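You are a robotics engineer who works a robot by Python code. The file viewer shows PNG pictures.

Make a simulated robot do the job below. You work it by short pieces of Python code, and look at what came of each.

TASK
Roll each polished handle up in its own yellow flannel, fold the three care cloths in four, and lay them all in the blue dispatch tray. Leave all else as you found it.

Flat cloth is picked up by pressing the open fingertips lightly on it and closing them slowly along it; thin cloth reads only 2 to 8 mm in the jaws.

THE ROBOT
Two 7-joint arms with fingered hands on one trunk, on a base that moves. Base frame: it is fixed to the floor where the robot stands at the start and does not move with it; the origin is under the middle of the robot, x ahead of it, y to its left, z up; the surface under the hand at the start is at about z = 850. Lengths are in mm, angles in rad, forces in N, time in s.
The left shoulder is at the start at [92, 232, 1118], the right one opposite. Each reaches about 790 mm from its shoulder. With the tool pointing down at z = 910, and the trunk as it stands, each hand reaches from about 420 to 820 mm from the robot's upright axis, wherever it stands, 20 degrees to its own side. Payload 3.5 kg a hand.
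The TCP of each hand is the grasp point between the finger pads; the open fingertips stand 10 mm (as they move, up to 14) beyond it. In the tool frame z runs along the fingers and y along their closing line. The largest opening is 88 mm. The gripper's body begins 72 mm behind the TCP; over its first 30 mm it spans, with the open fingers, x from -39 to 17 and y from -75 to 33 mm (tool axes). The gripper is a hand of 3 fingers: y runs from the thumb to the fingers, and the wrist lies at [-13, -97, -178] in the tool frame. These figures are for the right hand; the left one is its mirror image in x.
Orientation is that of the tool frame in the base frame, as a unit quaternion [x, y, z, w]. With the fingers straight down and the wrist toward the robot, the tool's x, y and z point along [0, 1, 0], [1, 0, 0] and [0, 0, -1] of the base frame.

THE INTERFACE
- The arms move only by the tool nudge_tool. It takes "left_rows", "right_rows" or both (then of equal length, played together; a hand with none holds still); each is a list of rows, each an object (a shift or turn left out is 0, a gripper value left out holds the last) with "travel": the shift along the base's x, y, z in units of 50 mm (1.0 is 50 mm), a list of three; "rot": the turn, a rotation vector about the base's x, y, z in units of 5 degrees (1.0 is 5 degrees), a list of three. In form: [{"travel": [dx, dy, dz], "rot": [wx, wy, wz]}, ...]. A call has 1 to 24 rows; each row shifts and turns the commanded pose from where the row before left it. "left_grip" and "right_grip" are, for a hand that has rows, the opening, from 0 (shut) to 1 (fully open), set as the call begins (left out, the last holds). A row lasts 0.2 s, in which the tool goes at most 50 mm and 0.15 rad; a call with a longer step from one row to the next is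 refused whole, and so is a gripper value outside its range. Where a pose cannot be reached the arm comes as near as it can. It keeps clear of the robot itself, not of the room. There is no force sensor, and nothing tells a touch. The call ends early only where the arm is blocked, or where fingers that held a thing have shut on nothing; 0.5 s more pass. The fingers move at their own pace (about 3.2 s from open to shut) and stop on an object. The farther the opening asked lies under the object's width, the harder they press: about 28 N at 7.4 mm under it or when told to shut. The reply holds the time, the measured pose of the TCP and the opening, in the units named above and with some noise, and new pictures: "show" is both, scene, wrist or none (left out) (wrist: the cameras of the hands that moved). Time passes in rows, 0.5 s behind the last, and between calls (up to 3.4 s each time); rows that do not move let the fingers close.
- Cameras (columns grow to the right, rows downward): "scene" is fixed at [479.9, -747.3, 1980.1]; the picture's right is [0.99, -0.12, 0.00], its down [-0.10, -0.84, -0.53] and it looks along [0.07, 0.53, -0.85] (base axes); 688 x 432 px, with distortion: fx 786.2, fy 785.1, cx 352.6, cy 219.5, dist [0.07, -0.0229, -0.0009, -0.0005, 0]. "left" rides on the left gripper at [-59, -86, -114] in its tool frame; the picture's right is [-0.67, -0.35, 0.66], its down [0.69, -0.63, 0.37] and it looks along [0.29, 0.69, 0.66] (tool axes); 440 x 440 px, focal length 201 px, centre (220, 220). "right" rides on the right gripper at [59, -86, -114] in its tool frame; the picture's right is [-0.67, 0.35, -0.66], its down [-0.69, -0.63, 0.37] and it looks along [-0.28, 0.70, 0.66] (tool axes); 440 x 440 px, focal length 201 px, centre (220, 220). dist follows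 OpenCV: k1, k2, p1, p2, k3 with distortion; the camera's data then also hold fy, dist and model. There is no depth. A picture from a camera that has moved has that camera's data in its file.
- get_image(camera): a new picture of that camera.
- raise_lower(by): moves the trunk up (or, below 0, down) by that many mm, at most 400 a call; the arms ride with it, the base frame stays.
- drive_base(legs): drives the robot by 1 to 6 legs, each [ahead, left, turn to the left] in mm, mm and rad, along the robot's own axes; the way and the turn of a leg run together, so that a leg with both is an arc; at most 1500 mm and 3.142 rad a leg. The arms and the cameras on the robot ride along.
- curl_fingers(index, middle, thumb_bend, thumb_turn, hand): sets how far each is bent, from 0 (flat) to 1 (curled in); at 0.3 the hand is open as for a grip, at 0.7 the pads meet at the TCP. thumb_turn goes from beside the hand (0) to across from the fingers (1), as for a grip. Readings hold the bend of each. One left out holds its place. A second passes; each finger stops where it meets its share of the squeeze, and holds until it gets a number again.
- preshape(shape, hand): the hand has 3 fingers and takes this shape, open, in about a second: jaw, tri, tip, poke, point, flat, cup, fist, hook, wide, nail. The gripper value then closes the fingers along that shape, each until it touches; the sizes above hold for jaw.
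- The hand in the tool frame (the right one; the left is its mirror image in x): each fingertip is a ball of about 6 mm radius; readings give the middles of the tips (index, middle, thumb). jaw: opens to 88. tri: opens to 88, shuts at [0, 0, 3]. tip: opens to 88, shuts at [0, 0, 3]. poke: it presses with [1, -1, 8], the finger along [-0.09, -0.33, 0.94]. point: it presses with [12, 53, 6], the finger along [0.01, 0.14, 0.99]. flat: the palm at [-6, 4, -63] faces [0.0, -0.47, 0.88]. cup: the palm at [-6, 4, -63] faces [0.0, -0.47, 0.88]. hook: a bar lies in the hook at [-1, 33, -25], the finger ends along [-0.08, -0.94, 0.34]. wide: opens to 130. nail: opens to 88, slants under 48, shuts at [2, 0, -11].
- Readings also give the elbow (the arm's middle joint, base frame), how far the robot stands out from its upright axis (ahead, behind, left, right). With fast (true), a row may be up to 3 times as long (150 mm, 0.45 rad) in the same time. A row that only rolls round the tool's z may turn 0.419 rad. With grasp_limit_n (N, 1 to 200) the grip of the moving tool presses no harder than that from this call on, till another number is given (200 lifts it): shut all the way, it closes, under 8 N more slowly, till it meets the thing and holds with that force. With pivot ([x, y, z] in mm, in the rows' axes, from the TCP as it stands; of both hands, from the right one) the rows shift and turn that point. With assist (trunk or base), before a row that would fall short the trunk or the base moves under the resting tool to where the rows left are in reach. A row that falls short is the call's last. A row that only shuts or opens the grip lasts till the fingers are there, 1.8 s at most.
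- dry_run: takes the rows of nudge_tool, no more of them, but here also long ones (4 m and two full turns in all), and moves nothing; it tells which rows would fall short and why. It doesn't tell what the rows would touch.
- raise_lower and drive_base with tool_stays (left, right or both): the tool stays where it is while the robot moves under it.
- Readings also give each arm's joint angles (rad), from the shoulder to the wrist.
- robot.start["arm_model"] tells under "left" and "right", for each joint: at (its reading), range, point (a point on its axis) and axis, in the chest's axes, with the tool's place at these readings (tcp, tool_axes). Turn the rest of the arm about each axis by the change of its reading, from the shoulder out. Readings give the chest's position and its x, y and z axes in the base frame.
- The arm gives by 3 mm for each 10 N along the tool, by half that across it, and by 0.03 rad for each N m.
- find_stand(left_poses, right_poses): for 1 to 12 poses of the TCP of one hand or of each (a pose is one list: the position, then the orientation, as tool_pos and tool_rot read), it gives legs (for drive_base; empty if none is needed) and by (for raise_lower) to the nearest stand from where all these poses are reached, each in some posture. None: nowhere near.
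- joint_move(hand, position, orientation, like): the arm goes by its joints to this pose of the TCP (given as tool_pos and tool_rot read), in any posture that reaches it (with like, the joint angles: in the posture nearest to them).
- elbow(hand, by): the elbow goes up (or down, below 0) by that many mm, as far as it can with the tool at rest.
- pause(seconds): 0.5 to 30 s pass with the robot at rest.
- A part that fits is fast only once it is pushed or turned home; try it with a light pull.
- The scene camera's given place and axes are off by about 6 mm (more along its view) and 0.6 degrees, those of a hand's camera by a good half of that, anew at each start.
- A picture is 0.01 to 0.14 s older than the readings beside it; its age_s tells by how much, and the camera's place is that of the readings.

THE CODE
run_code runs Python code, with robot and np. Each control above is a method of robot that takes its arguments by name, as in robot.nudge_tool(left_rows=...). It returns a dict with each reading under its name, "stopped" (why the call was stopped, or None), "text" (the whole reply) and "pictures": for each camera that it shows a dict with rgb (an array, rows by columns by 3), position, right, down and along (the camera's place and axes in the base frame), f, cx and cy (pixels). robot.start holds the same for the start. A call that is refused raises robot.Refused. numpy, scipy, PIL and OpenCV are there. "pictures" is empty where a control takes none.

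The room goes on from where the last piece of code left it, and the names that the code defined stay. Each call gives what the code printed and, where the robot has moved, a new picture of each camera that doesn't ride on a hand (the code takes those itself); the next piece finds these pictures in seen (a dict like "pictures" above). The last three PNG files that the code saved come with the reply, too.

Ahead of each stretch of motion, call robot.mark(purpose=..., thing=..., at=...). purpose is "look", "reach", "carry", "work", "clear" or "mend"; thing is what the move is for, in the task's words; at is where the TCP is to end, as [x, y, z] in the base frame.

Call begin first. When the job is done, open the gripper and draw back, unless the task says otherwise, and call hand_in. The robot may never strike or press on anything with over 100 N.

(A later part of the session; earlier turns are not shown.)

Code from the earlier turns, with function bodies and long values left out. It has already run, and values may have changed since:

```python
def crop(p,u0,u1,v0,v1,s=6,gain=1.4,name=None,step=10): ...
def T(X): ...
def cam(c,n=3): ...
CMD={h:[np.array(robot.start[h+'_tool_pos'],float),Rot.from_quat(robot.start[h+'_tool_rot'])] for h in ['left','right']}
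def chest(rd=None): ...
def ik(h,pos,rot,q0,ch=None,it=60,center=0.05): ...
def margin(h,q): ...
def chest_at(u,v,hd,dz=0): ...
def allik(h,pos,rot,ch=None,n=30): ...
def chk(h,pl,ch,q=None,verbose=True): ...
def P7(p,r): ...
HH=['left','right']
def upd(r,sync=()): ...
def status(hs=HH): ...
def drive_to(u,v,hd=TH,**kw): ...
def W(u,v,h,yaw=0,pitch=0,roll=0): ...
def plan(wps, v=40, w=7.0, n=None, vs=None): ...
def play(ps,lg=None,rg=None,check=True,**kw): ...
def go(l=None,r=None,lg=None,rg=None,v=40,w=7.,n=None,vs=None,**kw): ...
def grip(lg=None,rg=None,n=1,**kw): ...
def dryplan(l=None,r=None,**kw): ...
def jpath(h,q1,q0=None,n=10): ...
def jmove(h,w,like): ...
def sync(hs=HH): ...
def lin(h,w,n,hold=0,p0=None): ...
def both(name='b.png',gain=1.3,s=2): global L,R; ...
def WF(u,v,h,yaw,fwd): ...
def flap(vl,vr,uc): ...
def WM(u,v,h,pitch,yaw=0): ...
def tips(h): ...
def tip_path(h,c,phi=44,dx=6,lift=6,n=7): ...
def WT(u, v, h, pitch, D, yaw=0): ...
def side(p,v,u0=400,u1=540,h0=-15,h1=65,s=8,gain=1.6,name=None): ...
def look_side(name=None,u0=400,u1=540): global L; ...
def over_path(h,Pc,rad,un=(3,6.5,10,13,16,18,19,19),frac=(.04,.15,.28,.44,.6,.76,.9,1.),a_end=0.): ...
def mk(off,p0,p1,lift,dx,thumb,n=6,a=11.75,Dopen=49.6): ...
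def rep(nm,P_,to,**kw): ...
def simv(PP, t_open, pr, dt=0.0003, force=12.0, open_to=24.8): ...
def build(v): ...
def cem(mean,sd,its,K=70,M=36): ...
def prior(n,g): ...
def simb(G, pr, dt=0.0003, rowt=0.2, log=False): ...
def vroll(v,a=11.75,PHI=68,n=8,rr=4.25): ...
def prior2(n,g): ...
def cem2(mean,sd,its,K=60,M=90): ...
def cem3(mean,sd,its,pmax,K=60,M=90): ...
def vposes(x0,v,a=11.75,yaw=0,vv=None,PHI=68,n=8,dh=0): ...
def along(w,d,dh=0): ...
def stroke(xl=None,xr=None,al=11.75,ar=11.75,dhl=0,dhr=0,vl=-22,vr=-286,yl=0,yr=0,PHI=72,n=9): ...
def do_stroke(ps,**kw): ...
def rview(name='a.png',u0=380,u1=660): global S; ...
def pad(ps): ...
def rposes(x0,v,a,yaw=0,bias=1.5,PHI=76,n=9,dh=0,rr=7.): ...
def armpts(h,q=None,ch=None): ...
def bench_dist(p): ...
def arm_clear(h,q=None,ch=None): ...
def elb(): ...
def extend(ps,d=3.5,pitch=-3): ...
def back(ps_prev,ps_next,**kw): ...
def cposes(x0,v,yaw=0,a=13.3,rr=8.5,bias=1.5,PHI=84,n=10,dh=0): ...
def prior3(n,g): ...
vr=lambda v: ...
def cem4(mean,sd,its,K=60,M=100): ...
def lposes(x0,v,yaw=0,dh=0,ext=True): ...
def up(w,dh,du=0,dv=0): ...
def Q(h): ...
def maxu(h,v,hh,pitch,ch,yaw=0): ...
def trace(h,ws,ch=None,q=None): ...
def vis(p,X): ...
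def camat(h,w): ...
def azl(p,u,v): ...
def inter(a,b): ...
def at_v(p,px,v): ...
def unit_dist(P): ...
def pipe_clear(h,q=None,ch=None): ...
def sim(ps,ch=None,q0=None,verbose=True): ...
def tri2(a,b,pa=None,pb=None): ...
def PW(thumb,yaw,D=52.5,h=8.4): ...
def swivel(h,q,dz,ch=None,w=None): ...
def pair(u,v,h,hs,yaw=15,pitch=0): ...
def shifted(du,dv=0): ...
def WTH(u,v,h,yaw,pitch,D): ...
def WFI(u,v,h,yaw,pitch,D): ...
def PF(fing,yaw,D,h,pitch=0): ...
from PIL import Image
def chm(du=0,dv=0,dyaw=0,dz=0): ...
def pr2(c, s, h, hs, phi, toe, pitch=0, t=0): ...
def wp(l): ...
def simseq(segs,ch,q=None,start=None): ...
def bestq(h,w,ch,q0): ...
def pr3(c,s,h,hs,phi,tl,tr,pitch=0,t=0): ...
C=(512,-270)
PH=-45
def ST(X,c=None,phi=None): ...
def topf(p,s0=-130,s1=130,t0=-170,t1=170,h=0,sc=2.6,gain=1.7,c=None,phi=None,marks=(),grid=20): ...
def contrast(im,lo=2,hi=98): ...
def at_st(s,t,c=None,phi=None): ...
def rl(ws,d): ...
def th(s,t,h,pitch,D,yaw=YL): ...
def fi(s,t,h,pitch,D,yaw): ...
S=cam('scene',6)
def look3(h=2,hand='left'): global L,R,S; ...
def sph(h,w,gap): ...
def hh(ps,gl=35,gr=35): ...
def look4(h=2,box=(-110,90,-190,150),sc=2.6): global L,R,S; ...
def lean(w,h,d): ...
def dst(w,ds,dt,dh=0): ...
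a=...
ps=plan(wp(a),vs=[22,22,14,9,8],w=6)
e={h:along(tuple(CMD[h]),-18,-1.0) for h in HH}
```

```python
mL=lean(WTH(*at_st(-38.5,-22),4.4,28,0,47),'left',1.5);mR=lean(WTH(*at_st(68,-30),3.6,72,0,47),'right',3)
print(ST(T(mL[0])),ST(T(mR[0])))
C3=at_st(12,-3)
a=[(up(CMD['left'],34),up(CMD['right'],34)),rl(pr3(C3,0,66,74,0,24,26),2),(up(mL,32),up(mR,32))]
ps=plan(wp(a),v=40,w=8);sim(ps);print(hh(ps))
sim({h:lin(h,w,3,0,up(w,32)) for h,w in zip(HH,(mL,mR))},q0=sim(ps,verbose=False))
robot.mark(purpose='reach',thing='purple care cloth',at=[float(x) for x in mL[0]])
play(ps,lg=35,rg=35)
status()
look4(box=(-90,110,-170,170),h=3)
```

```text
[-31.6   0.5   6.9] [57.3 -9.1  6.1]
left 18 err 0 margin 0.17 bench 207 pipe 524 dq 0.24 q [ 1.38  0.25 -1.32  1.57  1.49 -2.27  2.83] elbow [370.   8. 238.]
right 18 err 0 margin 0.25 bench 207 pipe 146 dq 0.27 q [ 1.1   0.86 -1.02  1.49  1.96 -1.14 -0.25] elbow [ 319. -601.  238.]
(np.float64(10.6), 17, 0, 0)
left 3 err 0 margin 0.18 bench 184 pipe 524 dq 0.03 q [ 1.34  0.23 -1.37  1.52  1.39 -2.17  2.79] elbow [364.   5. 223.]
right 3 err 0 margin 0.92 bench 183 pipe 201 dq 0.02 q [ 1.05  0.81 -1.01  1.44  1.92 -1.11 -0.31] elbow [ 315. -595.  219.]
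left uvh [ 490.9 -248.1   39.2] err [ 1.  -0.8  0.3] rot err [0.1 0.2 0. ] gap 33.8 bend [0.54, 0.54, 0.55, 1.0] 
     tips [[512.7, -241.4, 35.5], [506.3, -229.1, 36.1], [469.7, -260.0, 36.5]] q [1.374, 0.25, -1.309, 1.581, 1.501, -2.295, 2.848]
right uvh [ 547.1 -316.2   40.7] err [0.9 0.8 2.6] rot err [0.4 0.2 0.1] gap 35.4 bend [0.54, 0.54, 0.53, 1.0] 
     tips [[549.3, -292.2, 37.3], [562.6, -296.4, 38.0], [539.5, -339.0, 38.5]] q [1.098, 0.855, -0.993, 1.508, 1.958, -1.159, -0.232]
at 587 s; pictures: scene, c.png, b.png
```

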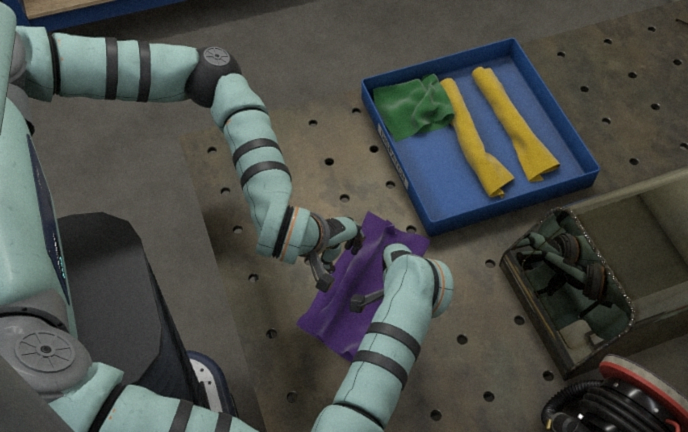

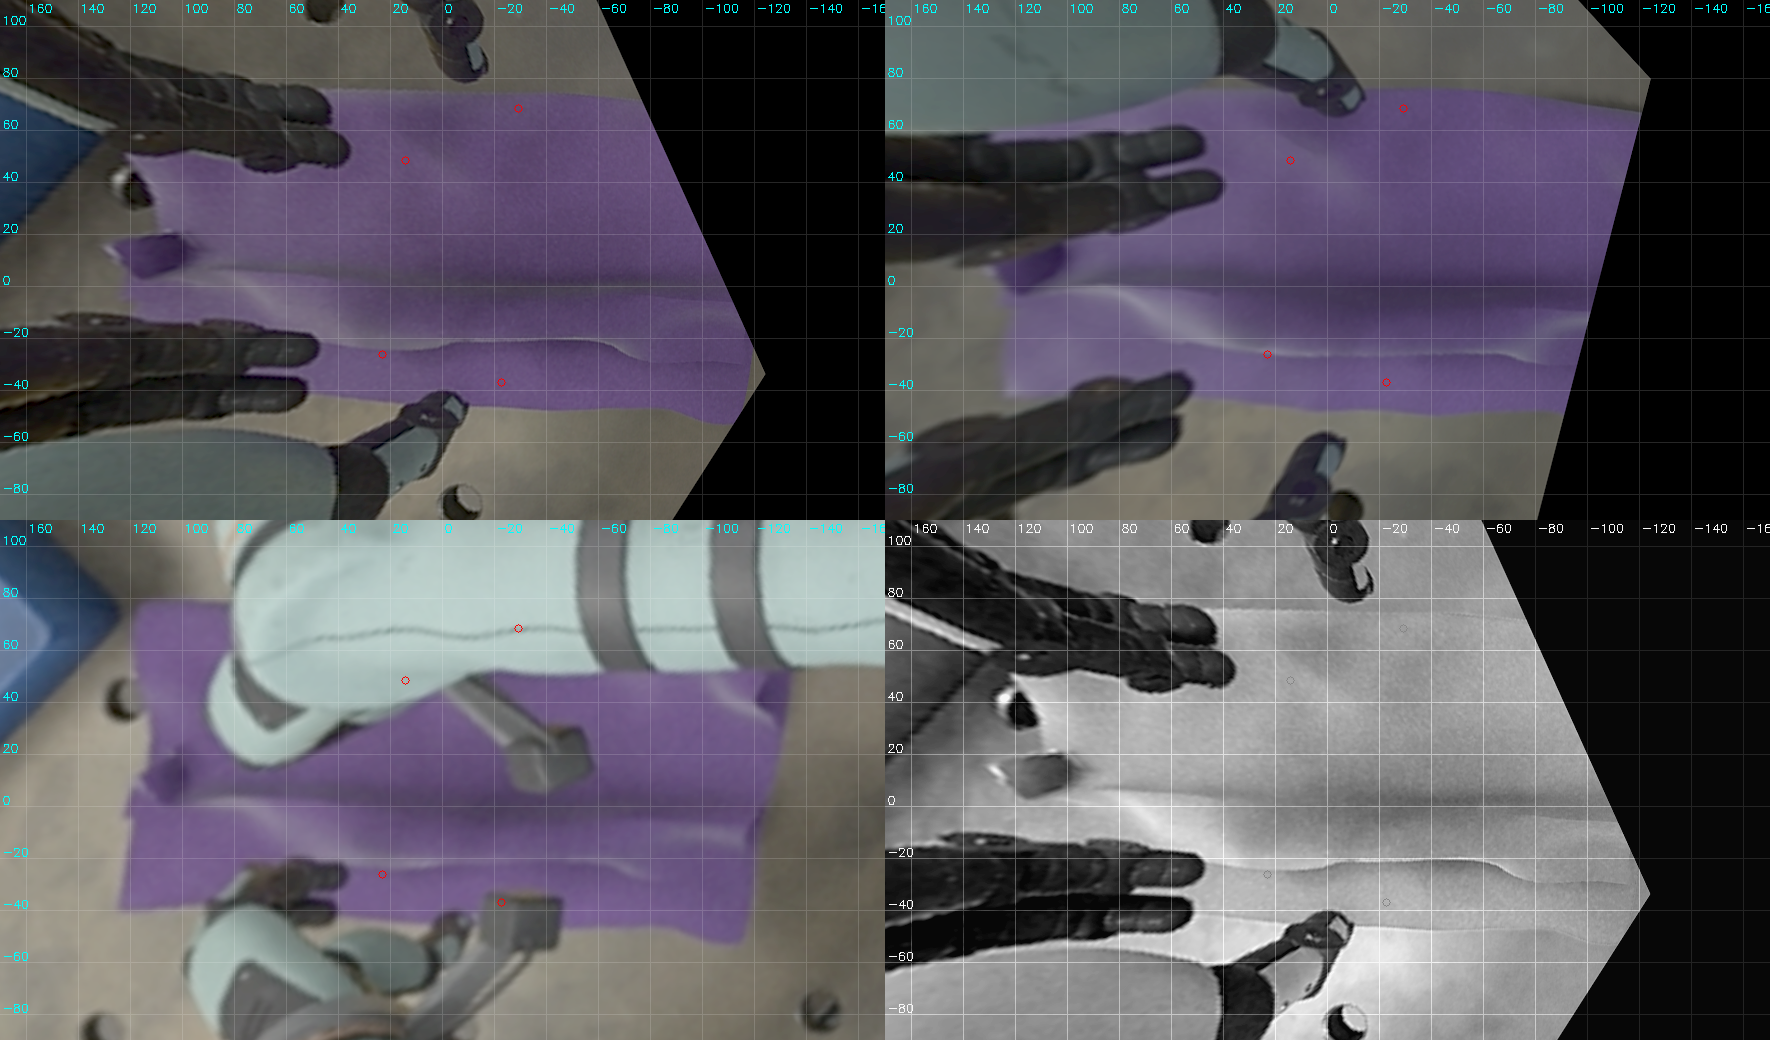

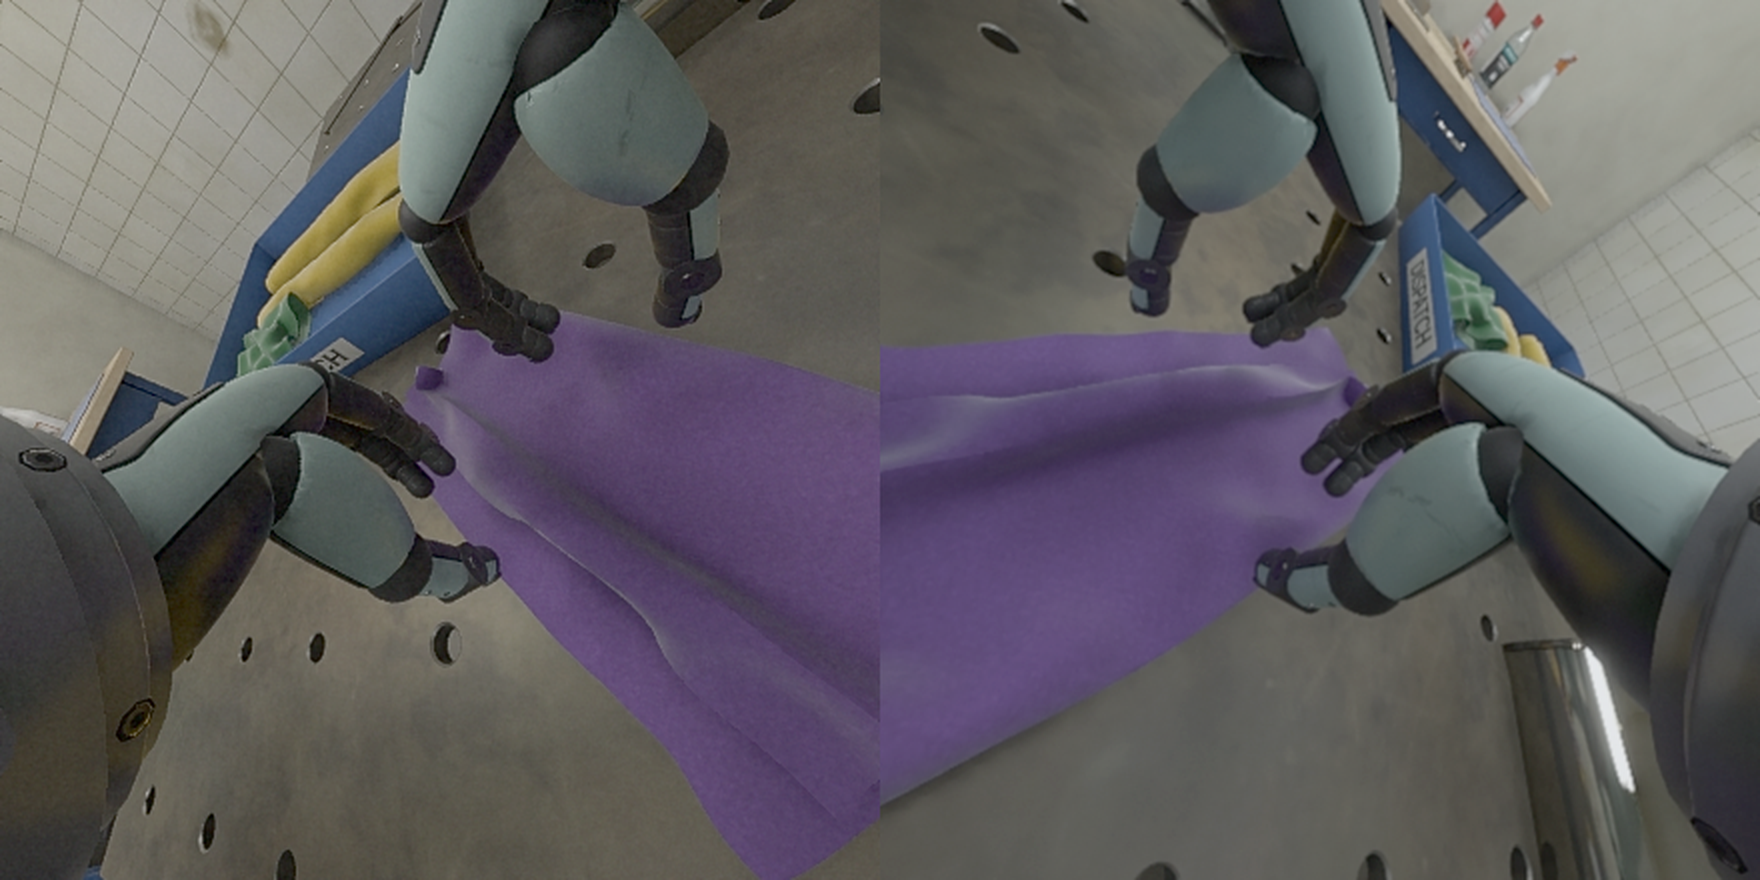

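```python
import inspect
status()
look4()
Image.fromarray(S['rgb']).resize((1376,864),Image.LANCZOS).save('a.png')
```

```text
left uvh [ 490.9 -248.1   39.2] err [ 1.  -0.8  0.3] rot err [0.1 0.2 0. ] gap 33.8 bend [0.54, 0.54, 0.55, 1.0] 
     tips [[512.7, -241.4, 35.5], [506.3, -229.1, 36.1], [469.7, -260.0, 36.5]] q [1.374, 0.25, -1.309, 1.581, 1.501, -2.295, 2.848]
right uvh [ 547.1 -316.2   40.7] err [0.9 0.8 2.6] rot err [0.4 0.2 0.1] gap 35.4 bend [0.54, 0.54, 0.53, 1.0] 
     tips [[549.3, -292.2, 37.3], [562.6, -296.4, 38.0], [539.5, -339.0, 38.5]] q [1.098, 0.855, -0.993, 1.508, 1.958, -1.159, -0.232]
at 587 s; pictures: c.png, b.png, a.png
```

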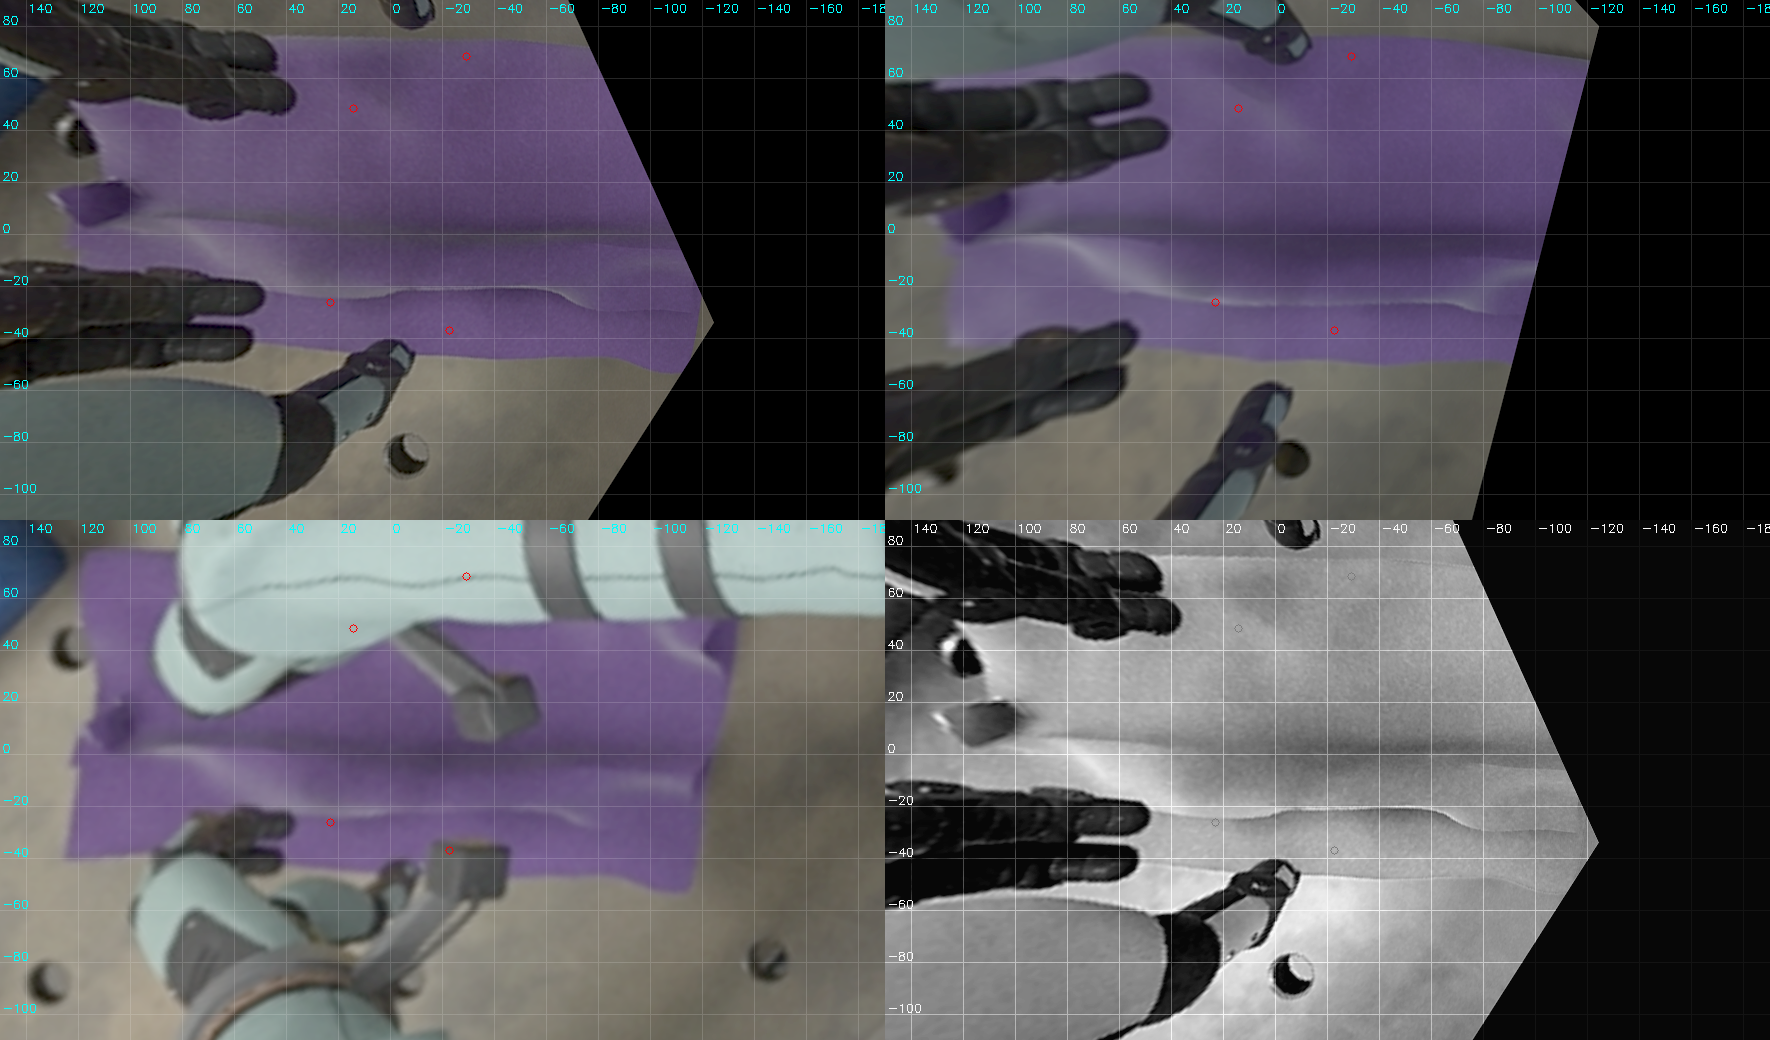

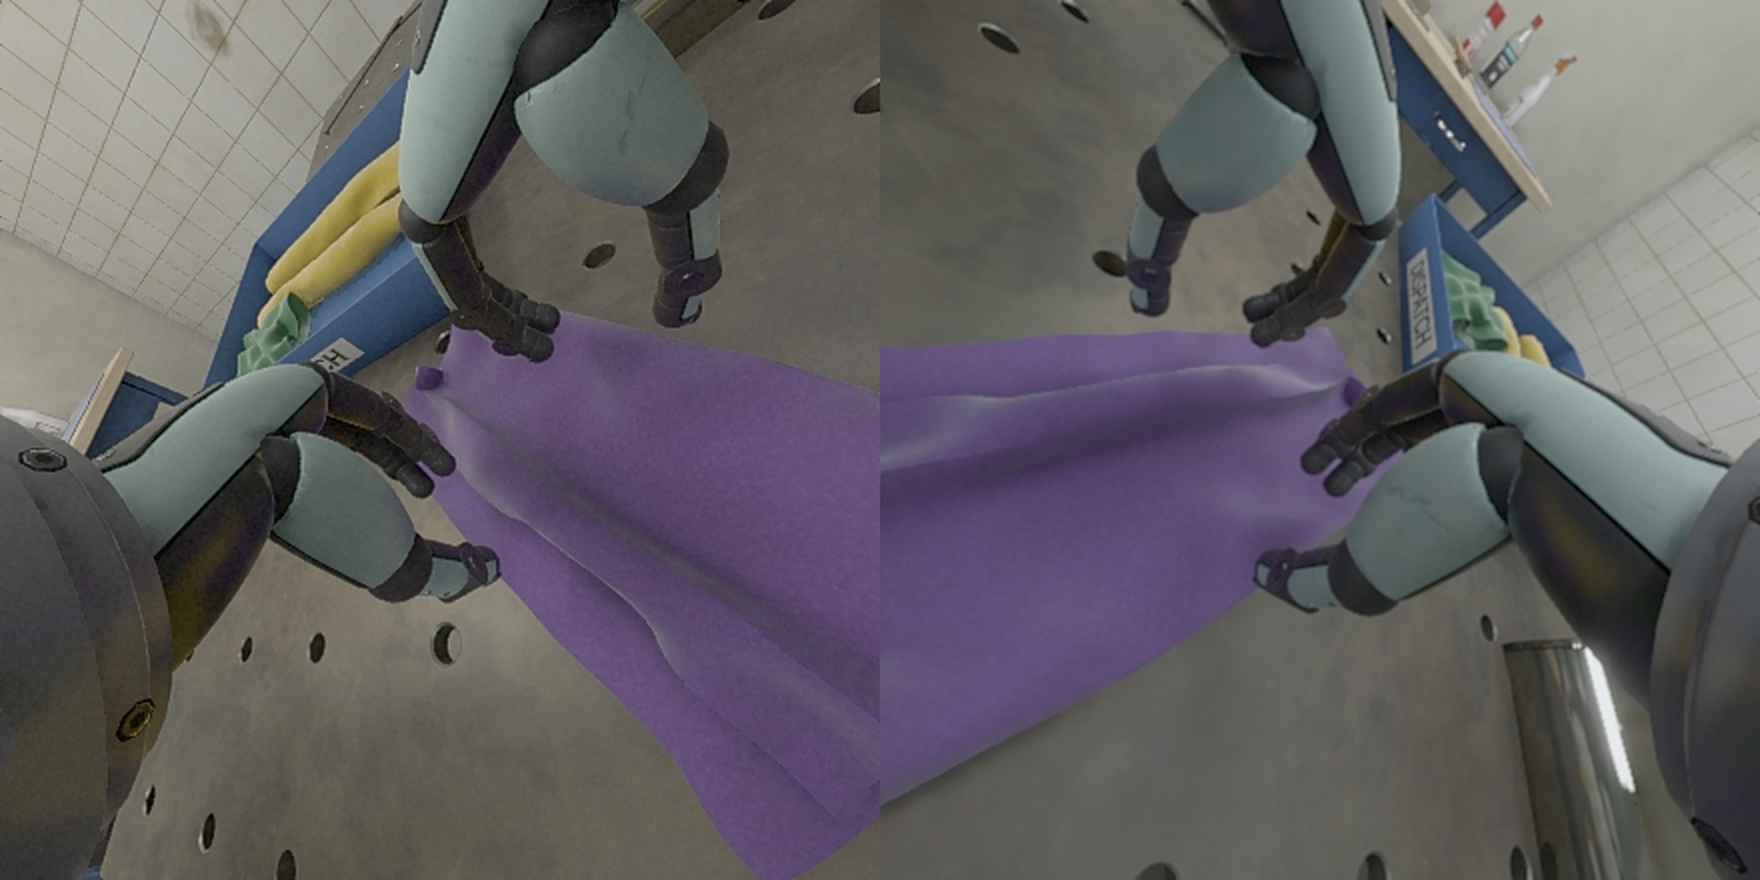

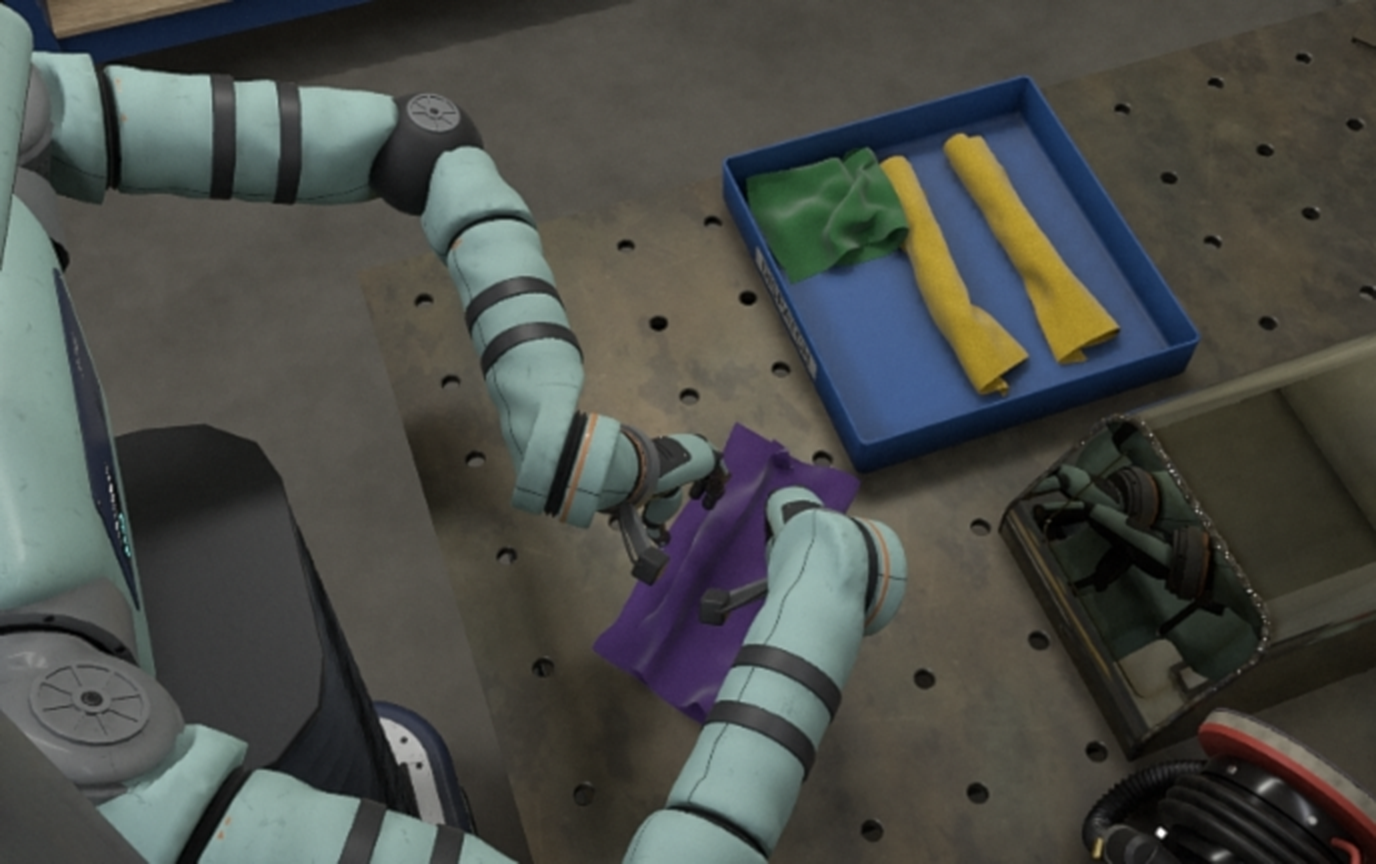

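```python
robot.mark(purpose='reach',thing='purple care cloth (middle of the folded strip)',at=[float(x) for x in mL[0]])
mR=up(mR,-0.8)
go([mL],[mR],v=14)
status()
look4()
```

```text
left uvh [ 490.4 -248.6    9.9] err [ 0.4 -1.3  3. ] rot err [ 0.1  0.  -0.1] gap 34.4 bend [0.54, 0.54, 0.55, 1.0] 
     tips [[513.6, -242.0, 6.6], [507.1, -228.9, 6.3], [469.2, -260.4, 7.1]] q [1.321, 0.225, -1.339, 1.531, 1.393, -2.213, 2.796]
right uvh [ 547.  -316.1   10. ] err [0.8 0.8 4.7] rot err [0.6 0.2 0.1] gap 35.6 bend [0.54, 0.54, 0.53, 1.0] 
     tips [[549.2, -292.1, 6.7], [562.5, -296.3, 7.4], [539.5, -339.0, 7.7]] q [1.049, 0.815, -0.997, 1.454, 1.922, -1.121, -0.298]
at 589 s; pictures: scene, c.png, b.png
```

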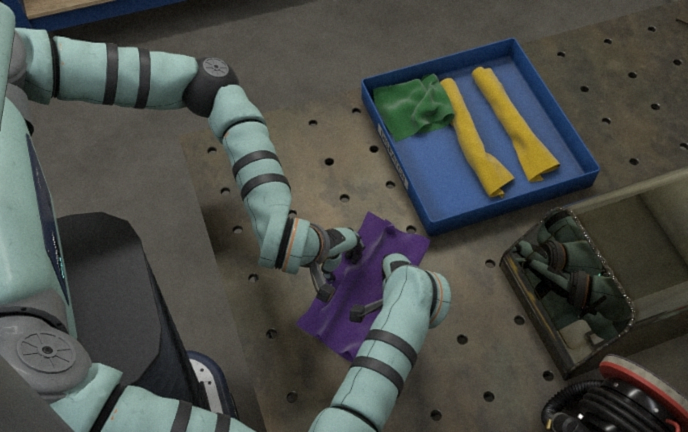

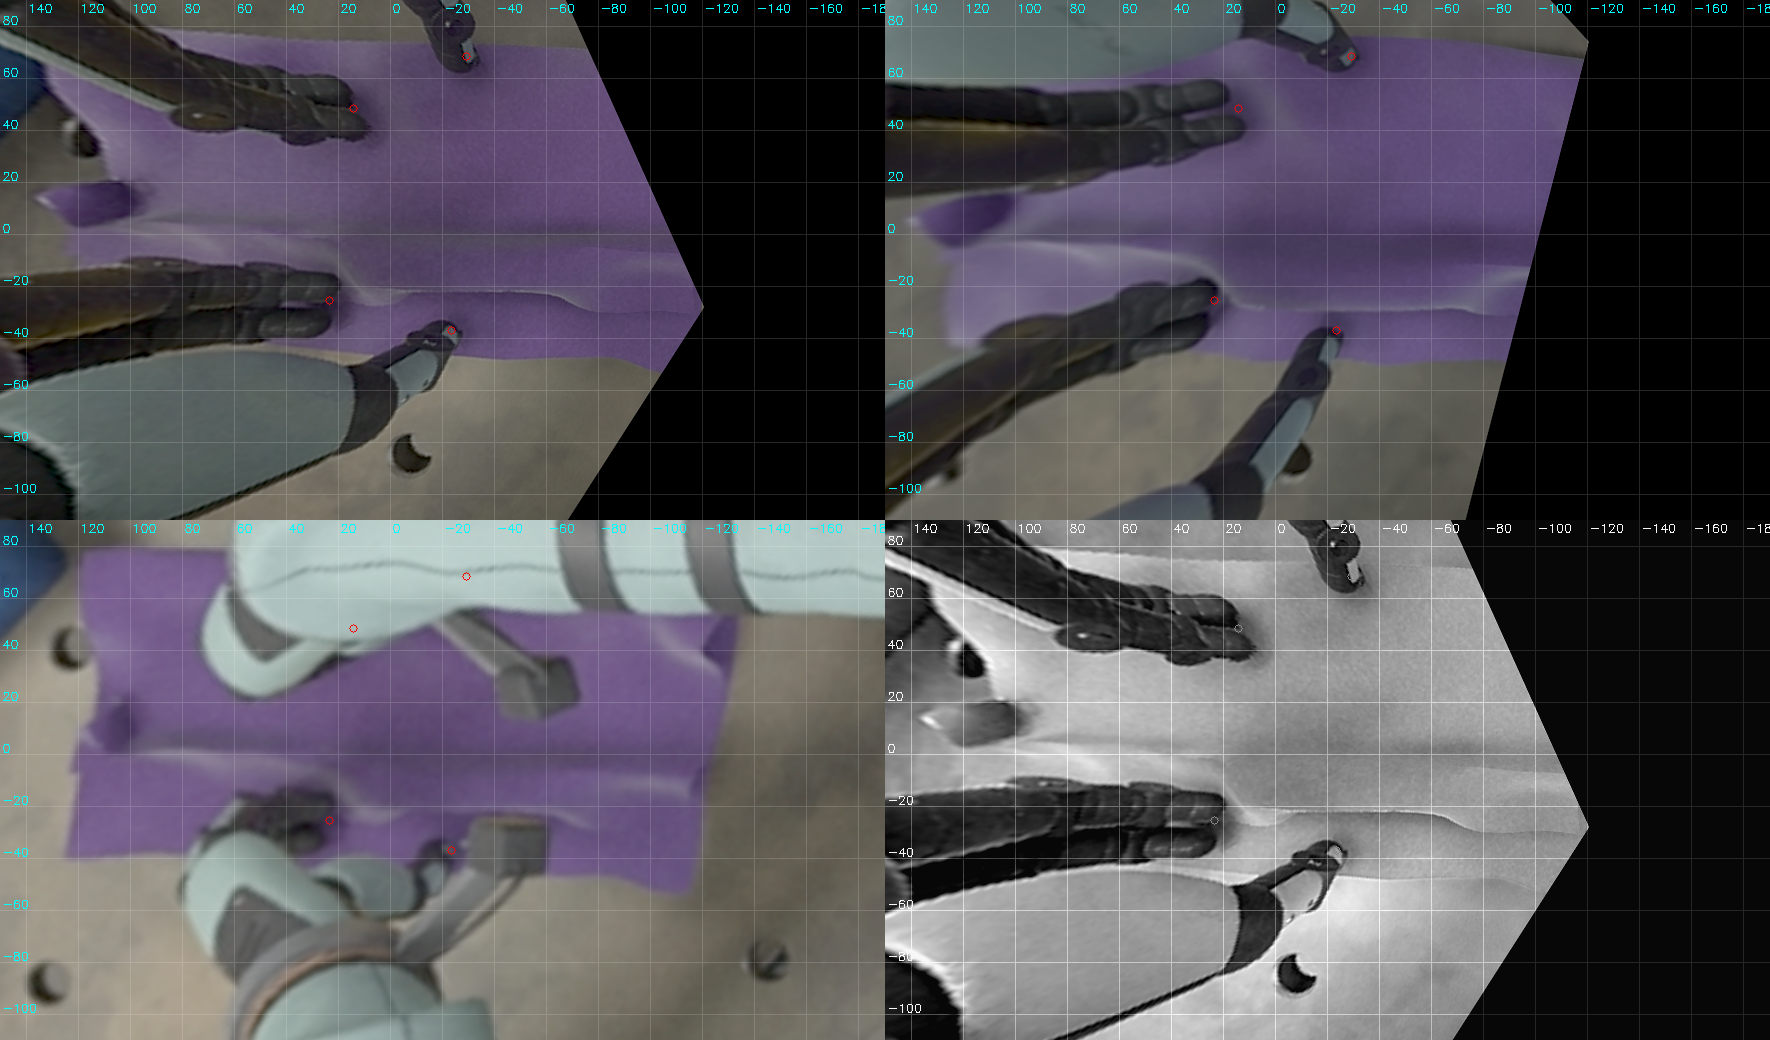

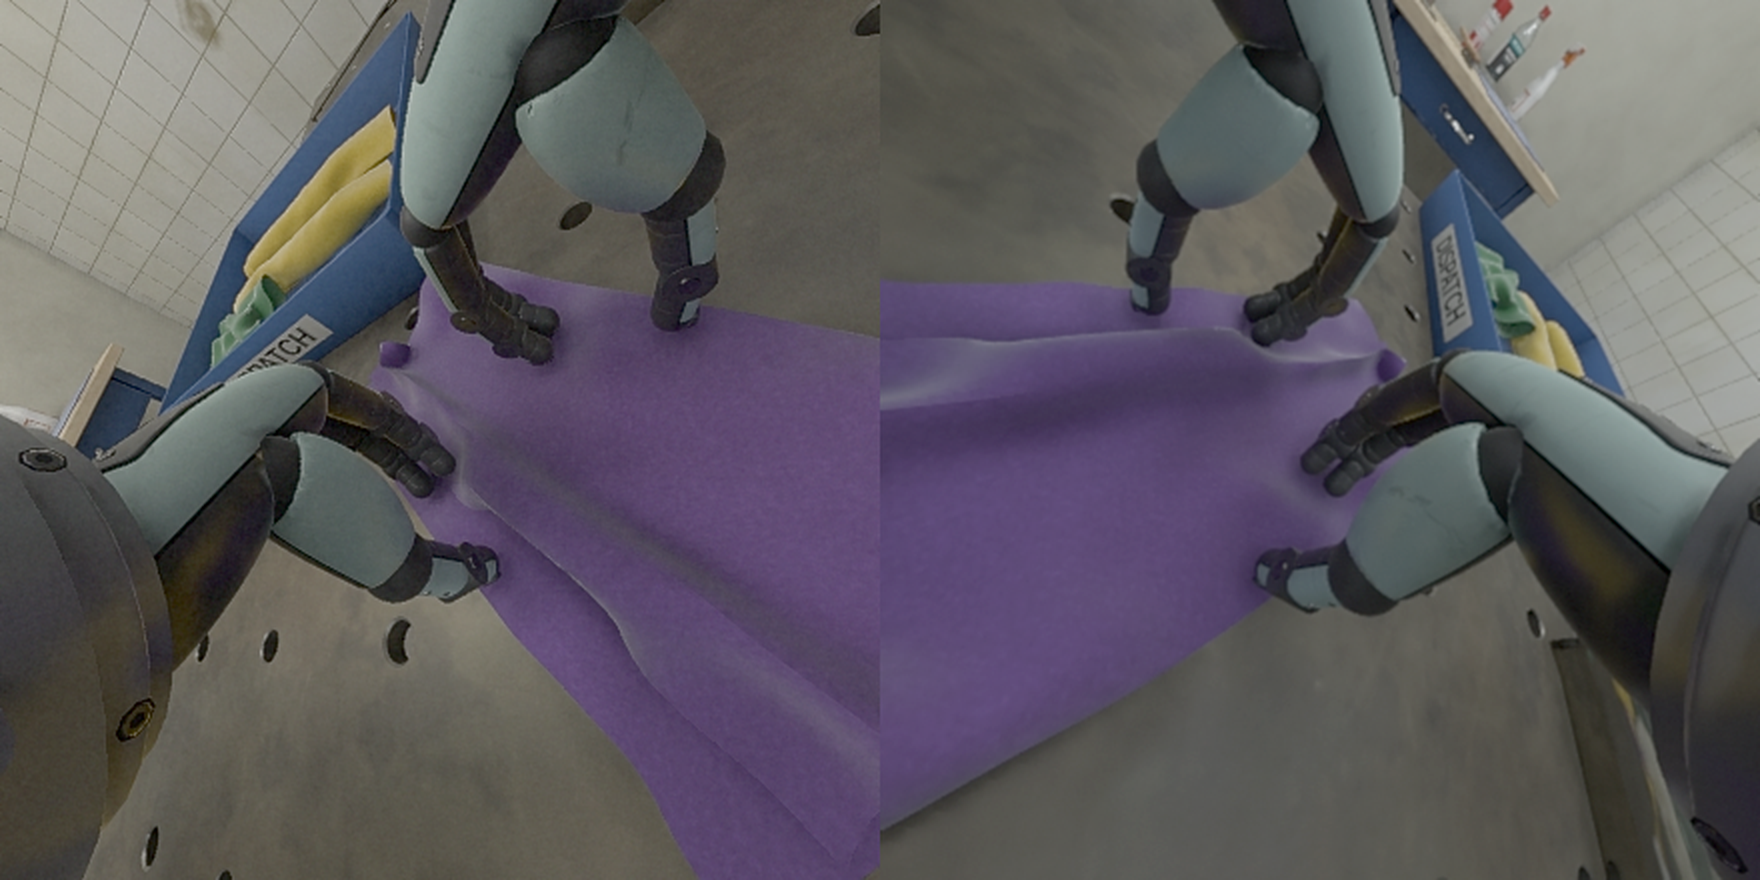

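```python
robot.mark(purpose='work',thing='purple care cloth (pinch the middle for the second fold)',at=[float(x) for x in mL[0]])
play({'left':lin('left',up(mL,0.2),7,2),'right':lin('right',up(mR,-0.3),7,2)},0,0,grasp_limit_n=20)
status()
look4()
```

```text
left uvh [ 490.2 -249.4   10.9] err [ 0.3 -2.1  3.8] rot err [-0.1 -0.1 -0.1] gap 0.0 bend [0.68, 0.71, 0.7, 1.0] 
     tips [[497.4, -252.1, 7.6], [487.4, -238.9, 6.0], [484.9, -253.2, 6.4]] q [1.323, 0.225, -1.337, 1.532, 1.393, -2.213, 2.796]
right uvh [ 547.  -315.2   10.9] err [0.8 1.7 5.9] rot err [0.3 0.3 0.2] gap 0.0 bend [0.69, 0.7, 0.7, 1.0] 
     tips [[542.9, -311.1, 7.1], [556.4, -313.3, 7.2], [543.9, -322.1, 6.6]] q [1.056, 0.812, -1.0, 1.452, 1.92, -1.126, -0.29]
at 593 s; pictures: scene, c.png, b.png
```

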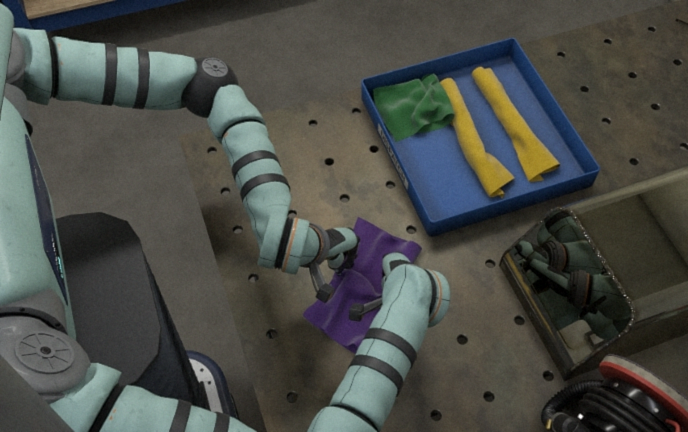

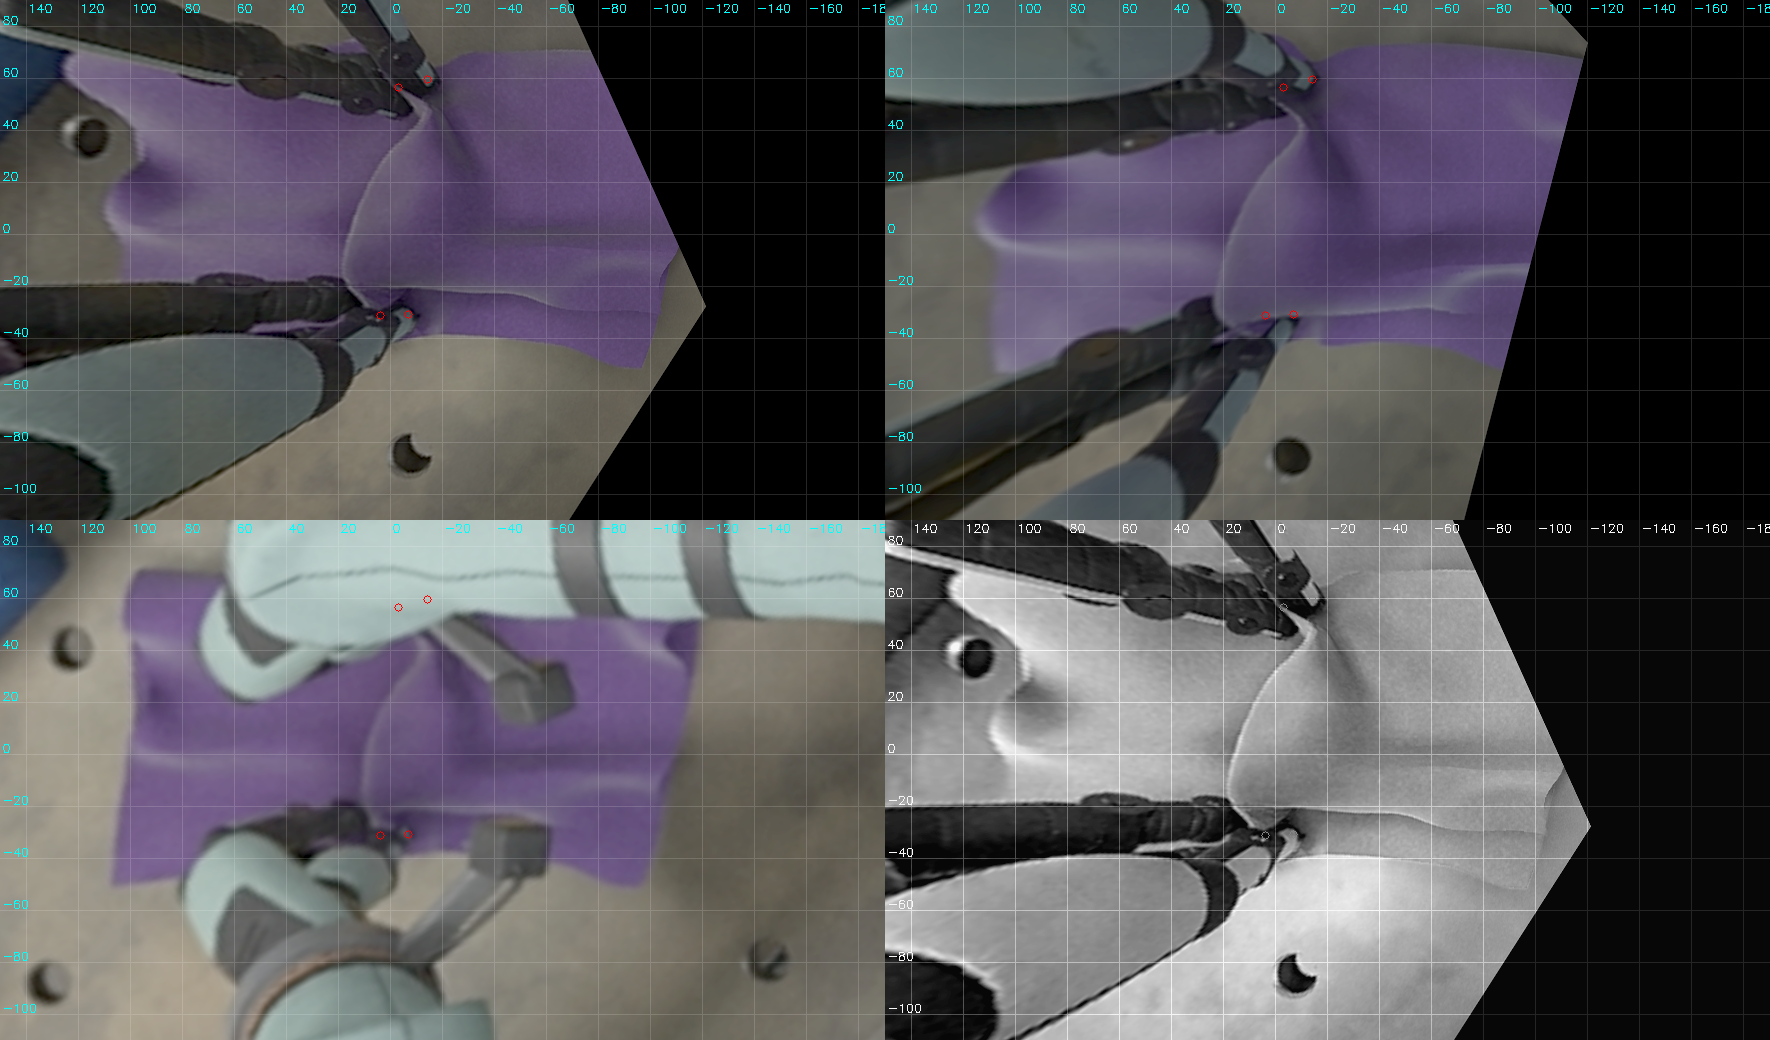

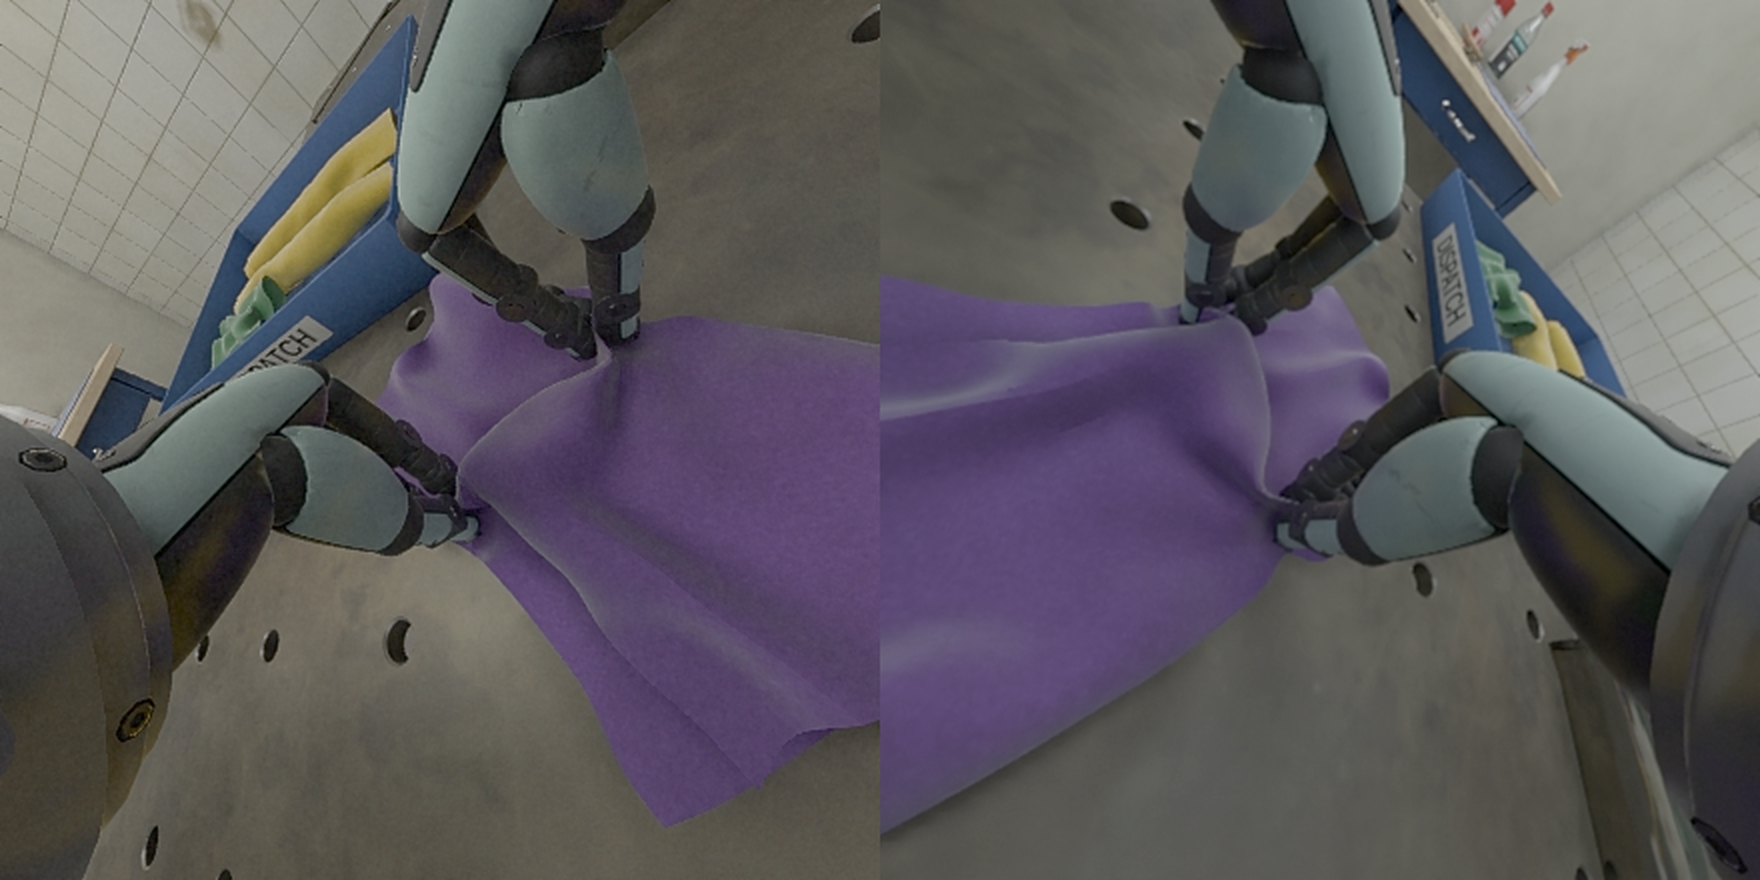

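```python
robot.mark(purpose='work',thing='purple care cloth (lift the middle: second fold)',at=[float(x) for x in up(mL,62)[0]])
pL=tuple(CMD['left']);pR=tuple(CMD['right'])
go([dst(pL,-1.5,0,62)],[dst(pR,2,0,62)],v=14)
status()
L=cam('left',4);R=cam('right',4);S=cam('scene',6)
both('b.png',gain=1.7)
crop(S,270,470,180,380,s=5,gain=1.6,name='a.png')
```

```text
left uvh [ 490.1 -248.1   69.1] err [ 1.2 -1.9  0. ] rot err [0.  0.1 0. ] gap 0.0 bend [0.66, 0.71, 0.7, 1.0] 
     tips [[498.0, -251.2, 65.1], [485.5, -238.2, 65.6], [486.1, -251.7, 65.0]] q [1.435, 0.274, -1.288, 1.621, 1.614, -2.358, 2.902]
right uvh [ 548.8 -317.8   70.7] err [1.3 0.6 3.7] rot err [0.2 0.4 0.2] gap 0.0 bend [0.69, 0.7, 0.7, 1.0] 
     tips [[544.8, -313.6, 66.9], [558.3, -315.9, 67.0], [545.7, -324.7, 66.4]] q [1.145, 0.885, -0.979, 1.534, 2.002, -1.211, -0.182]
at 595 s; pictures: scene, b.png, a.png
```

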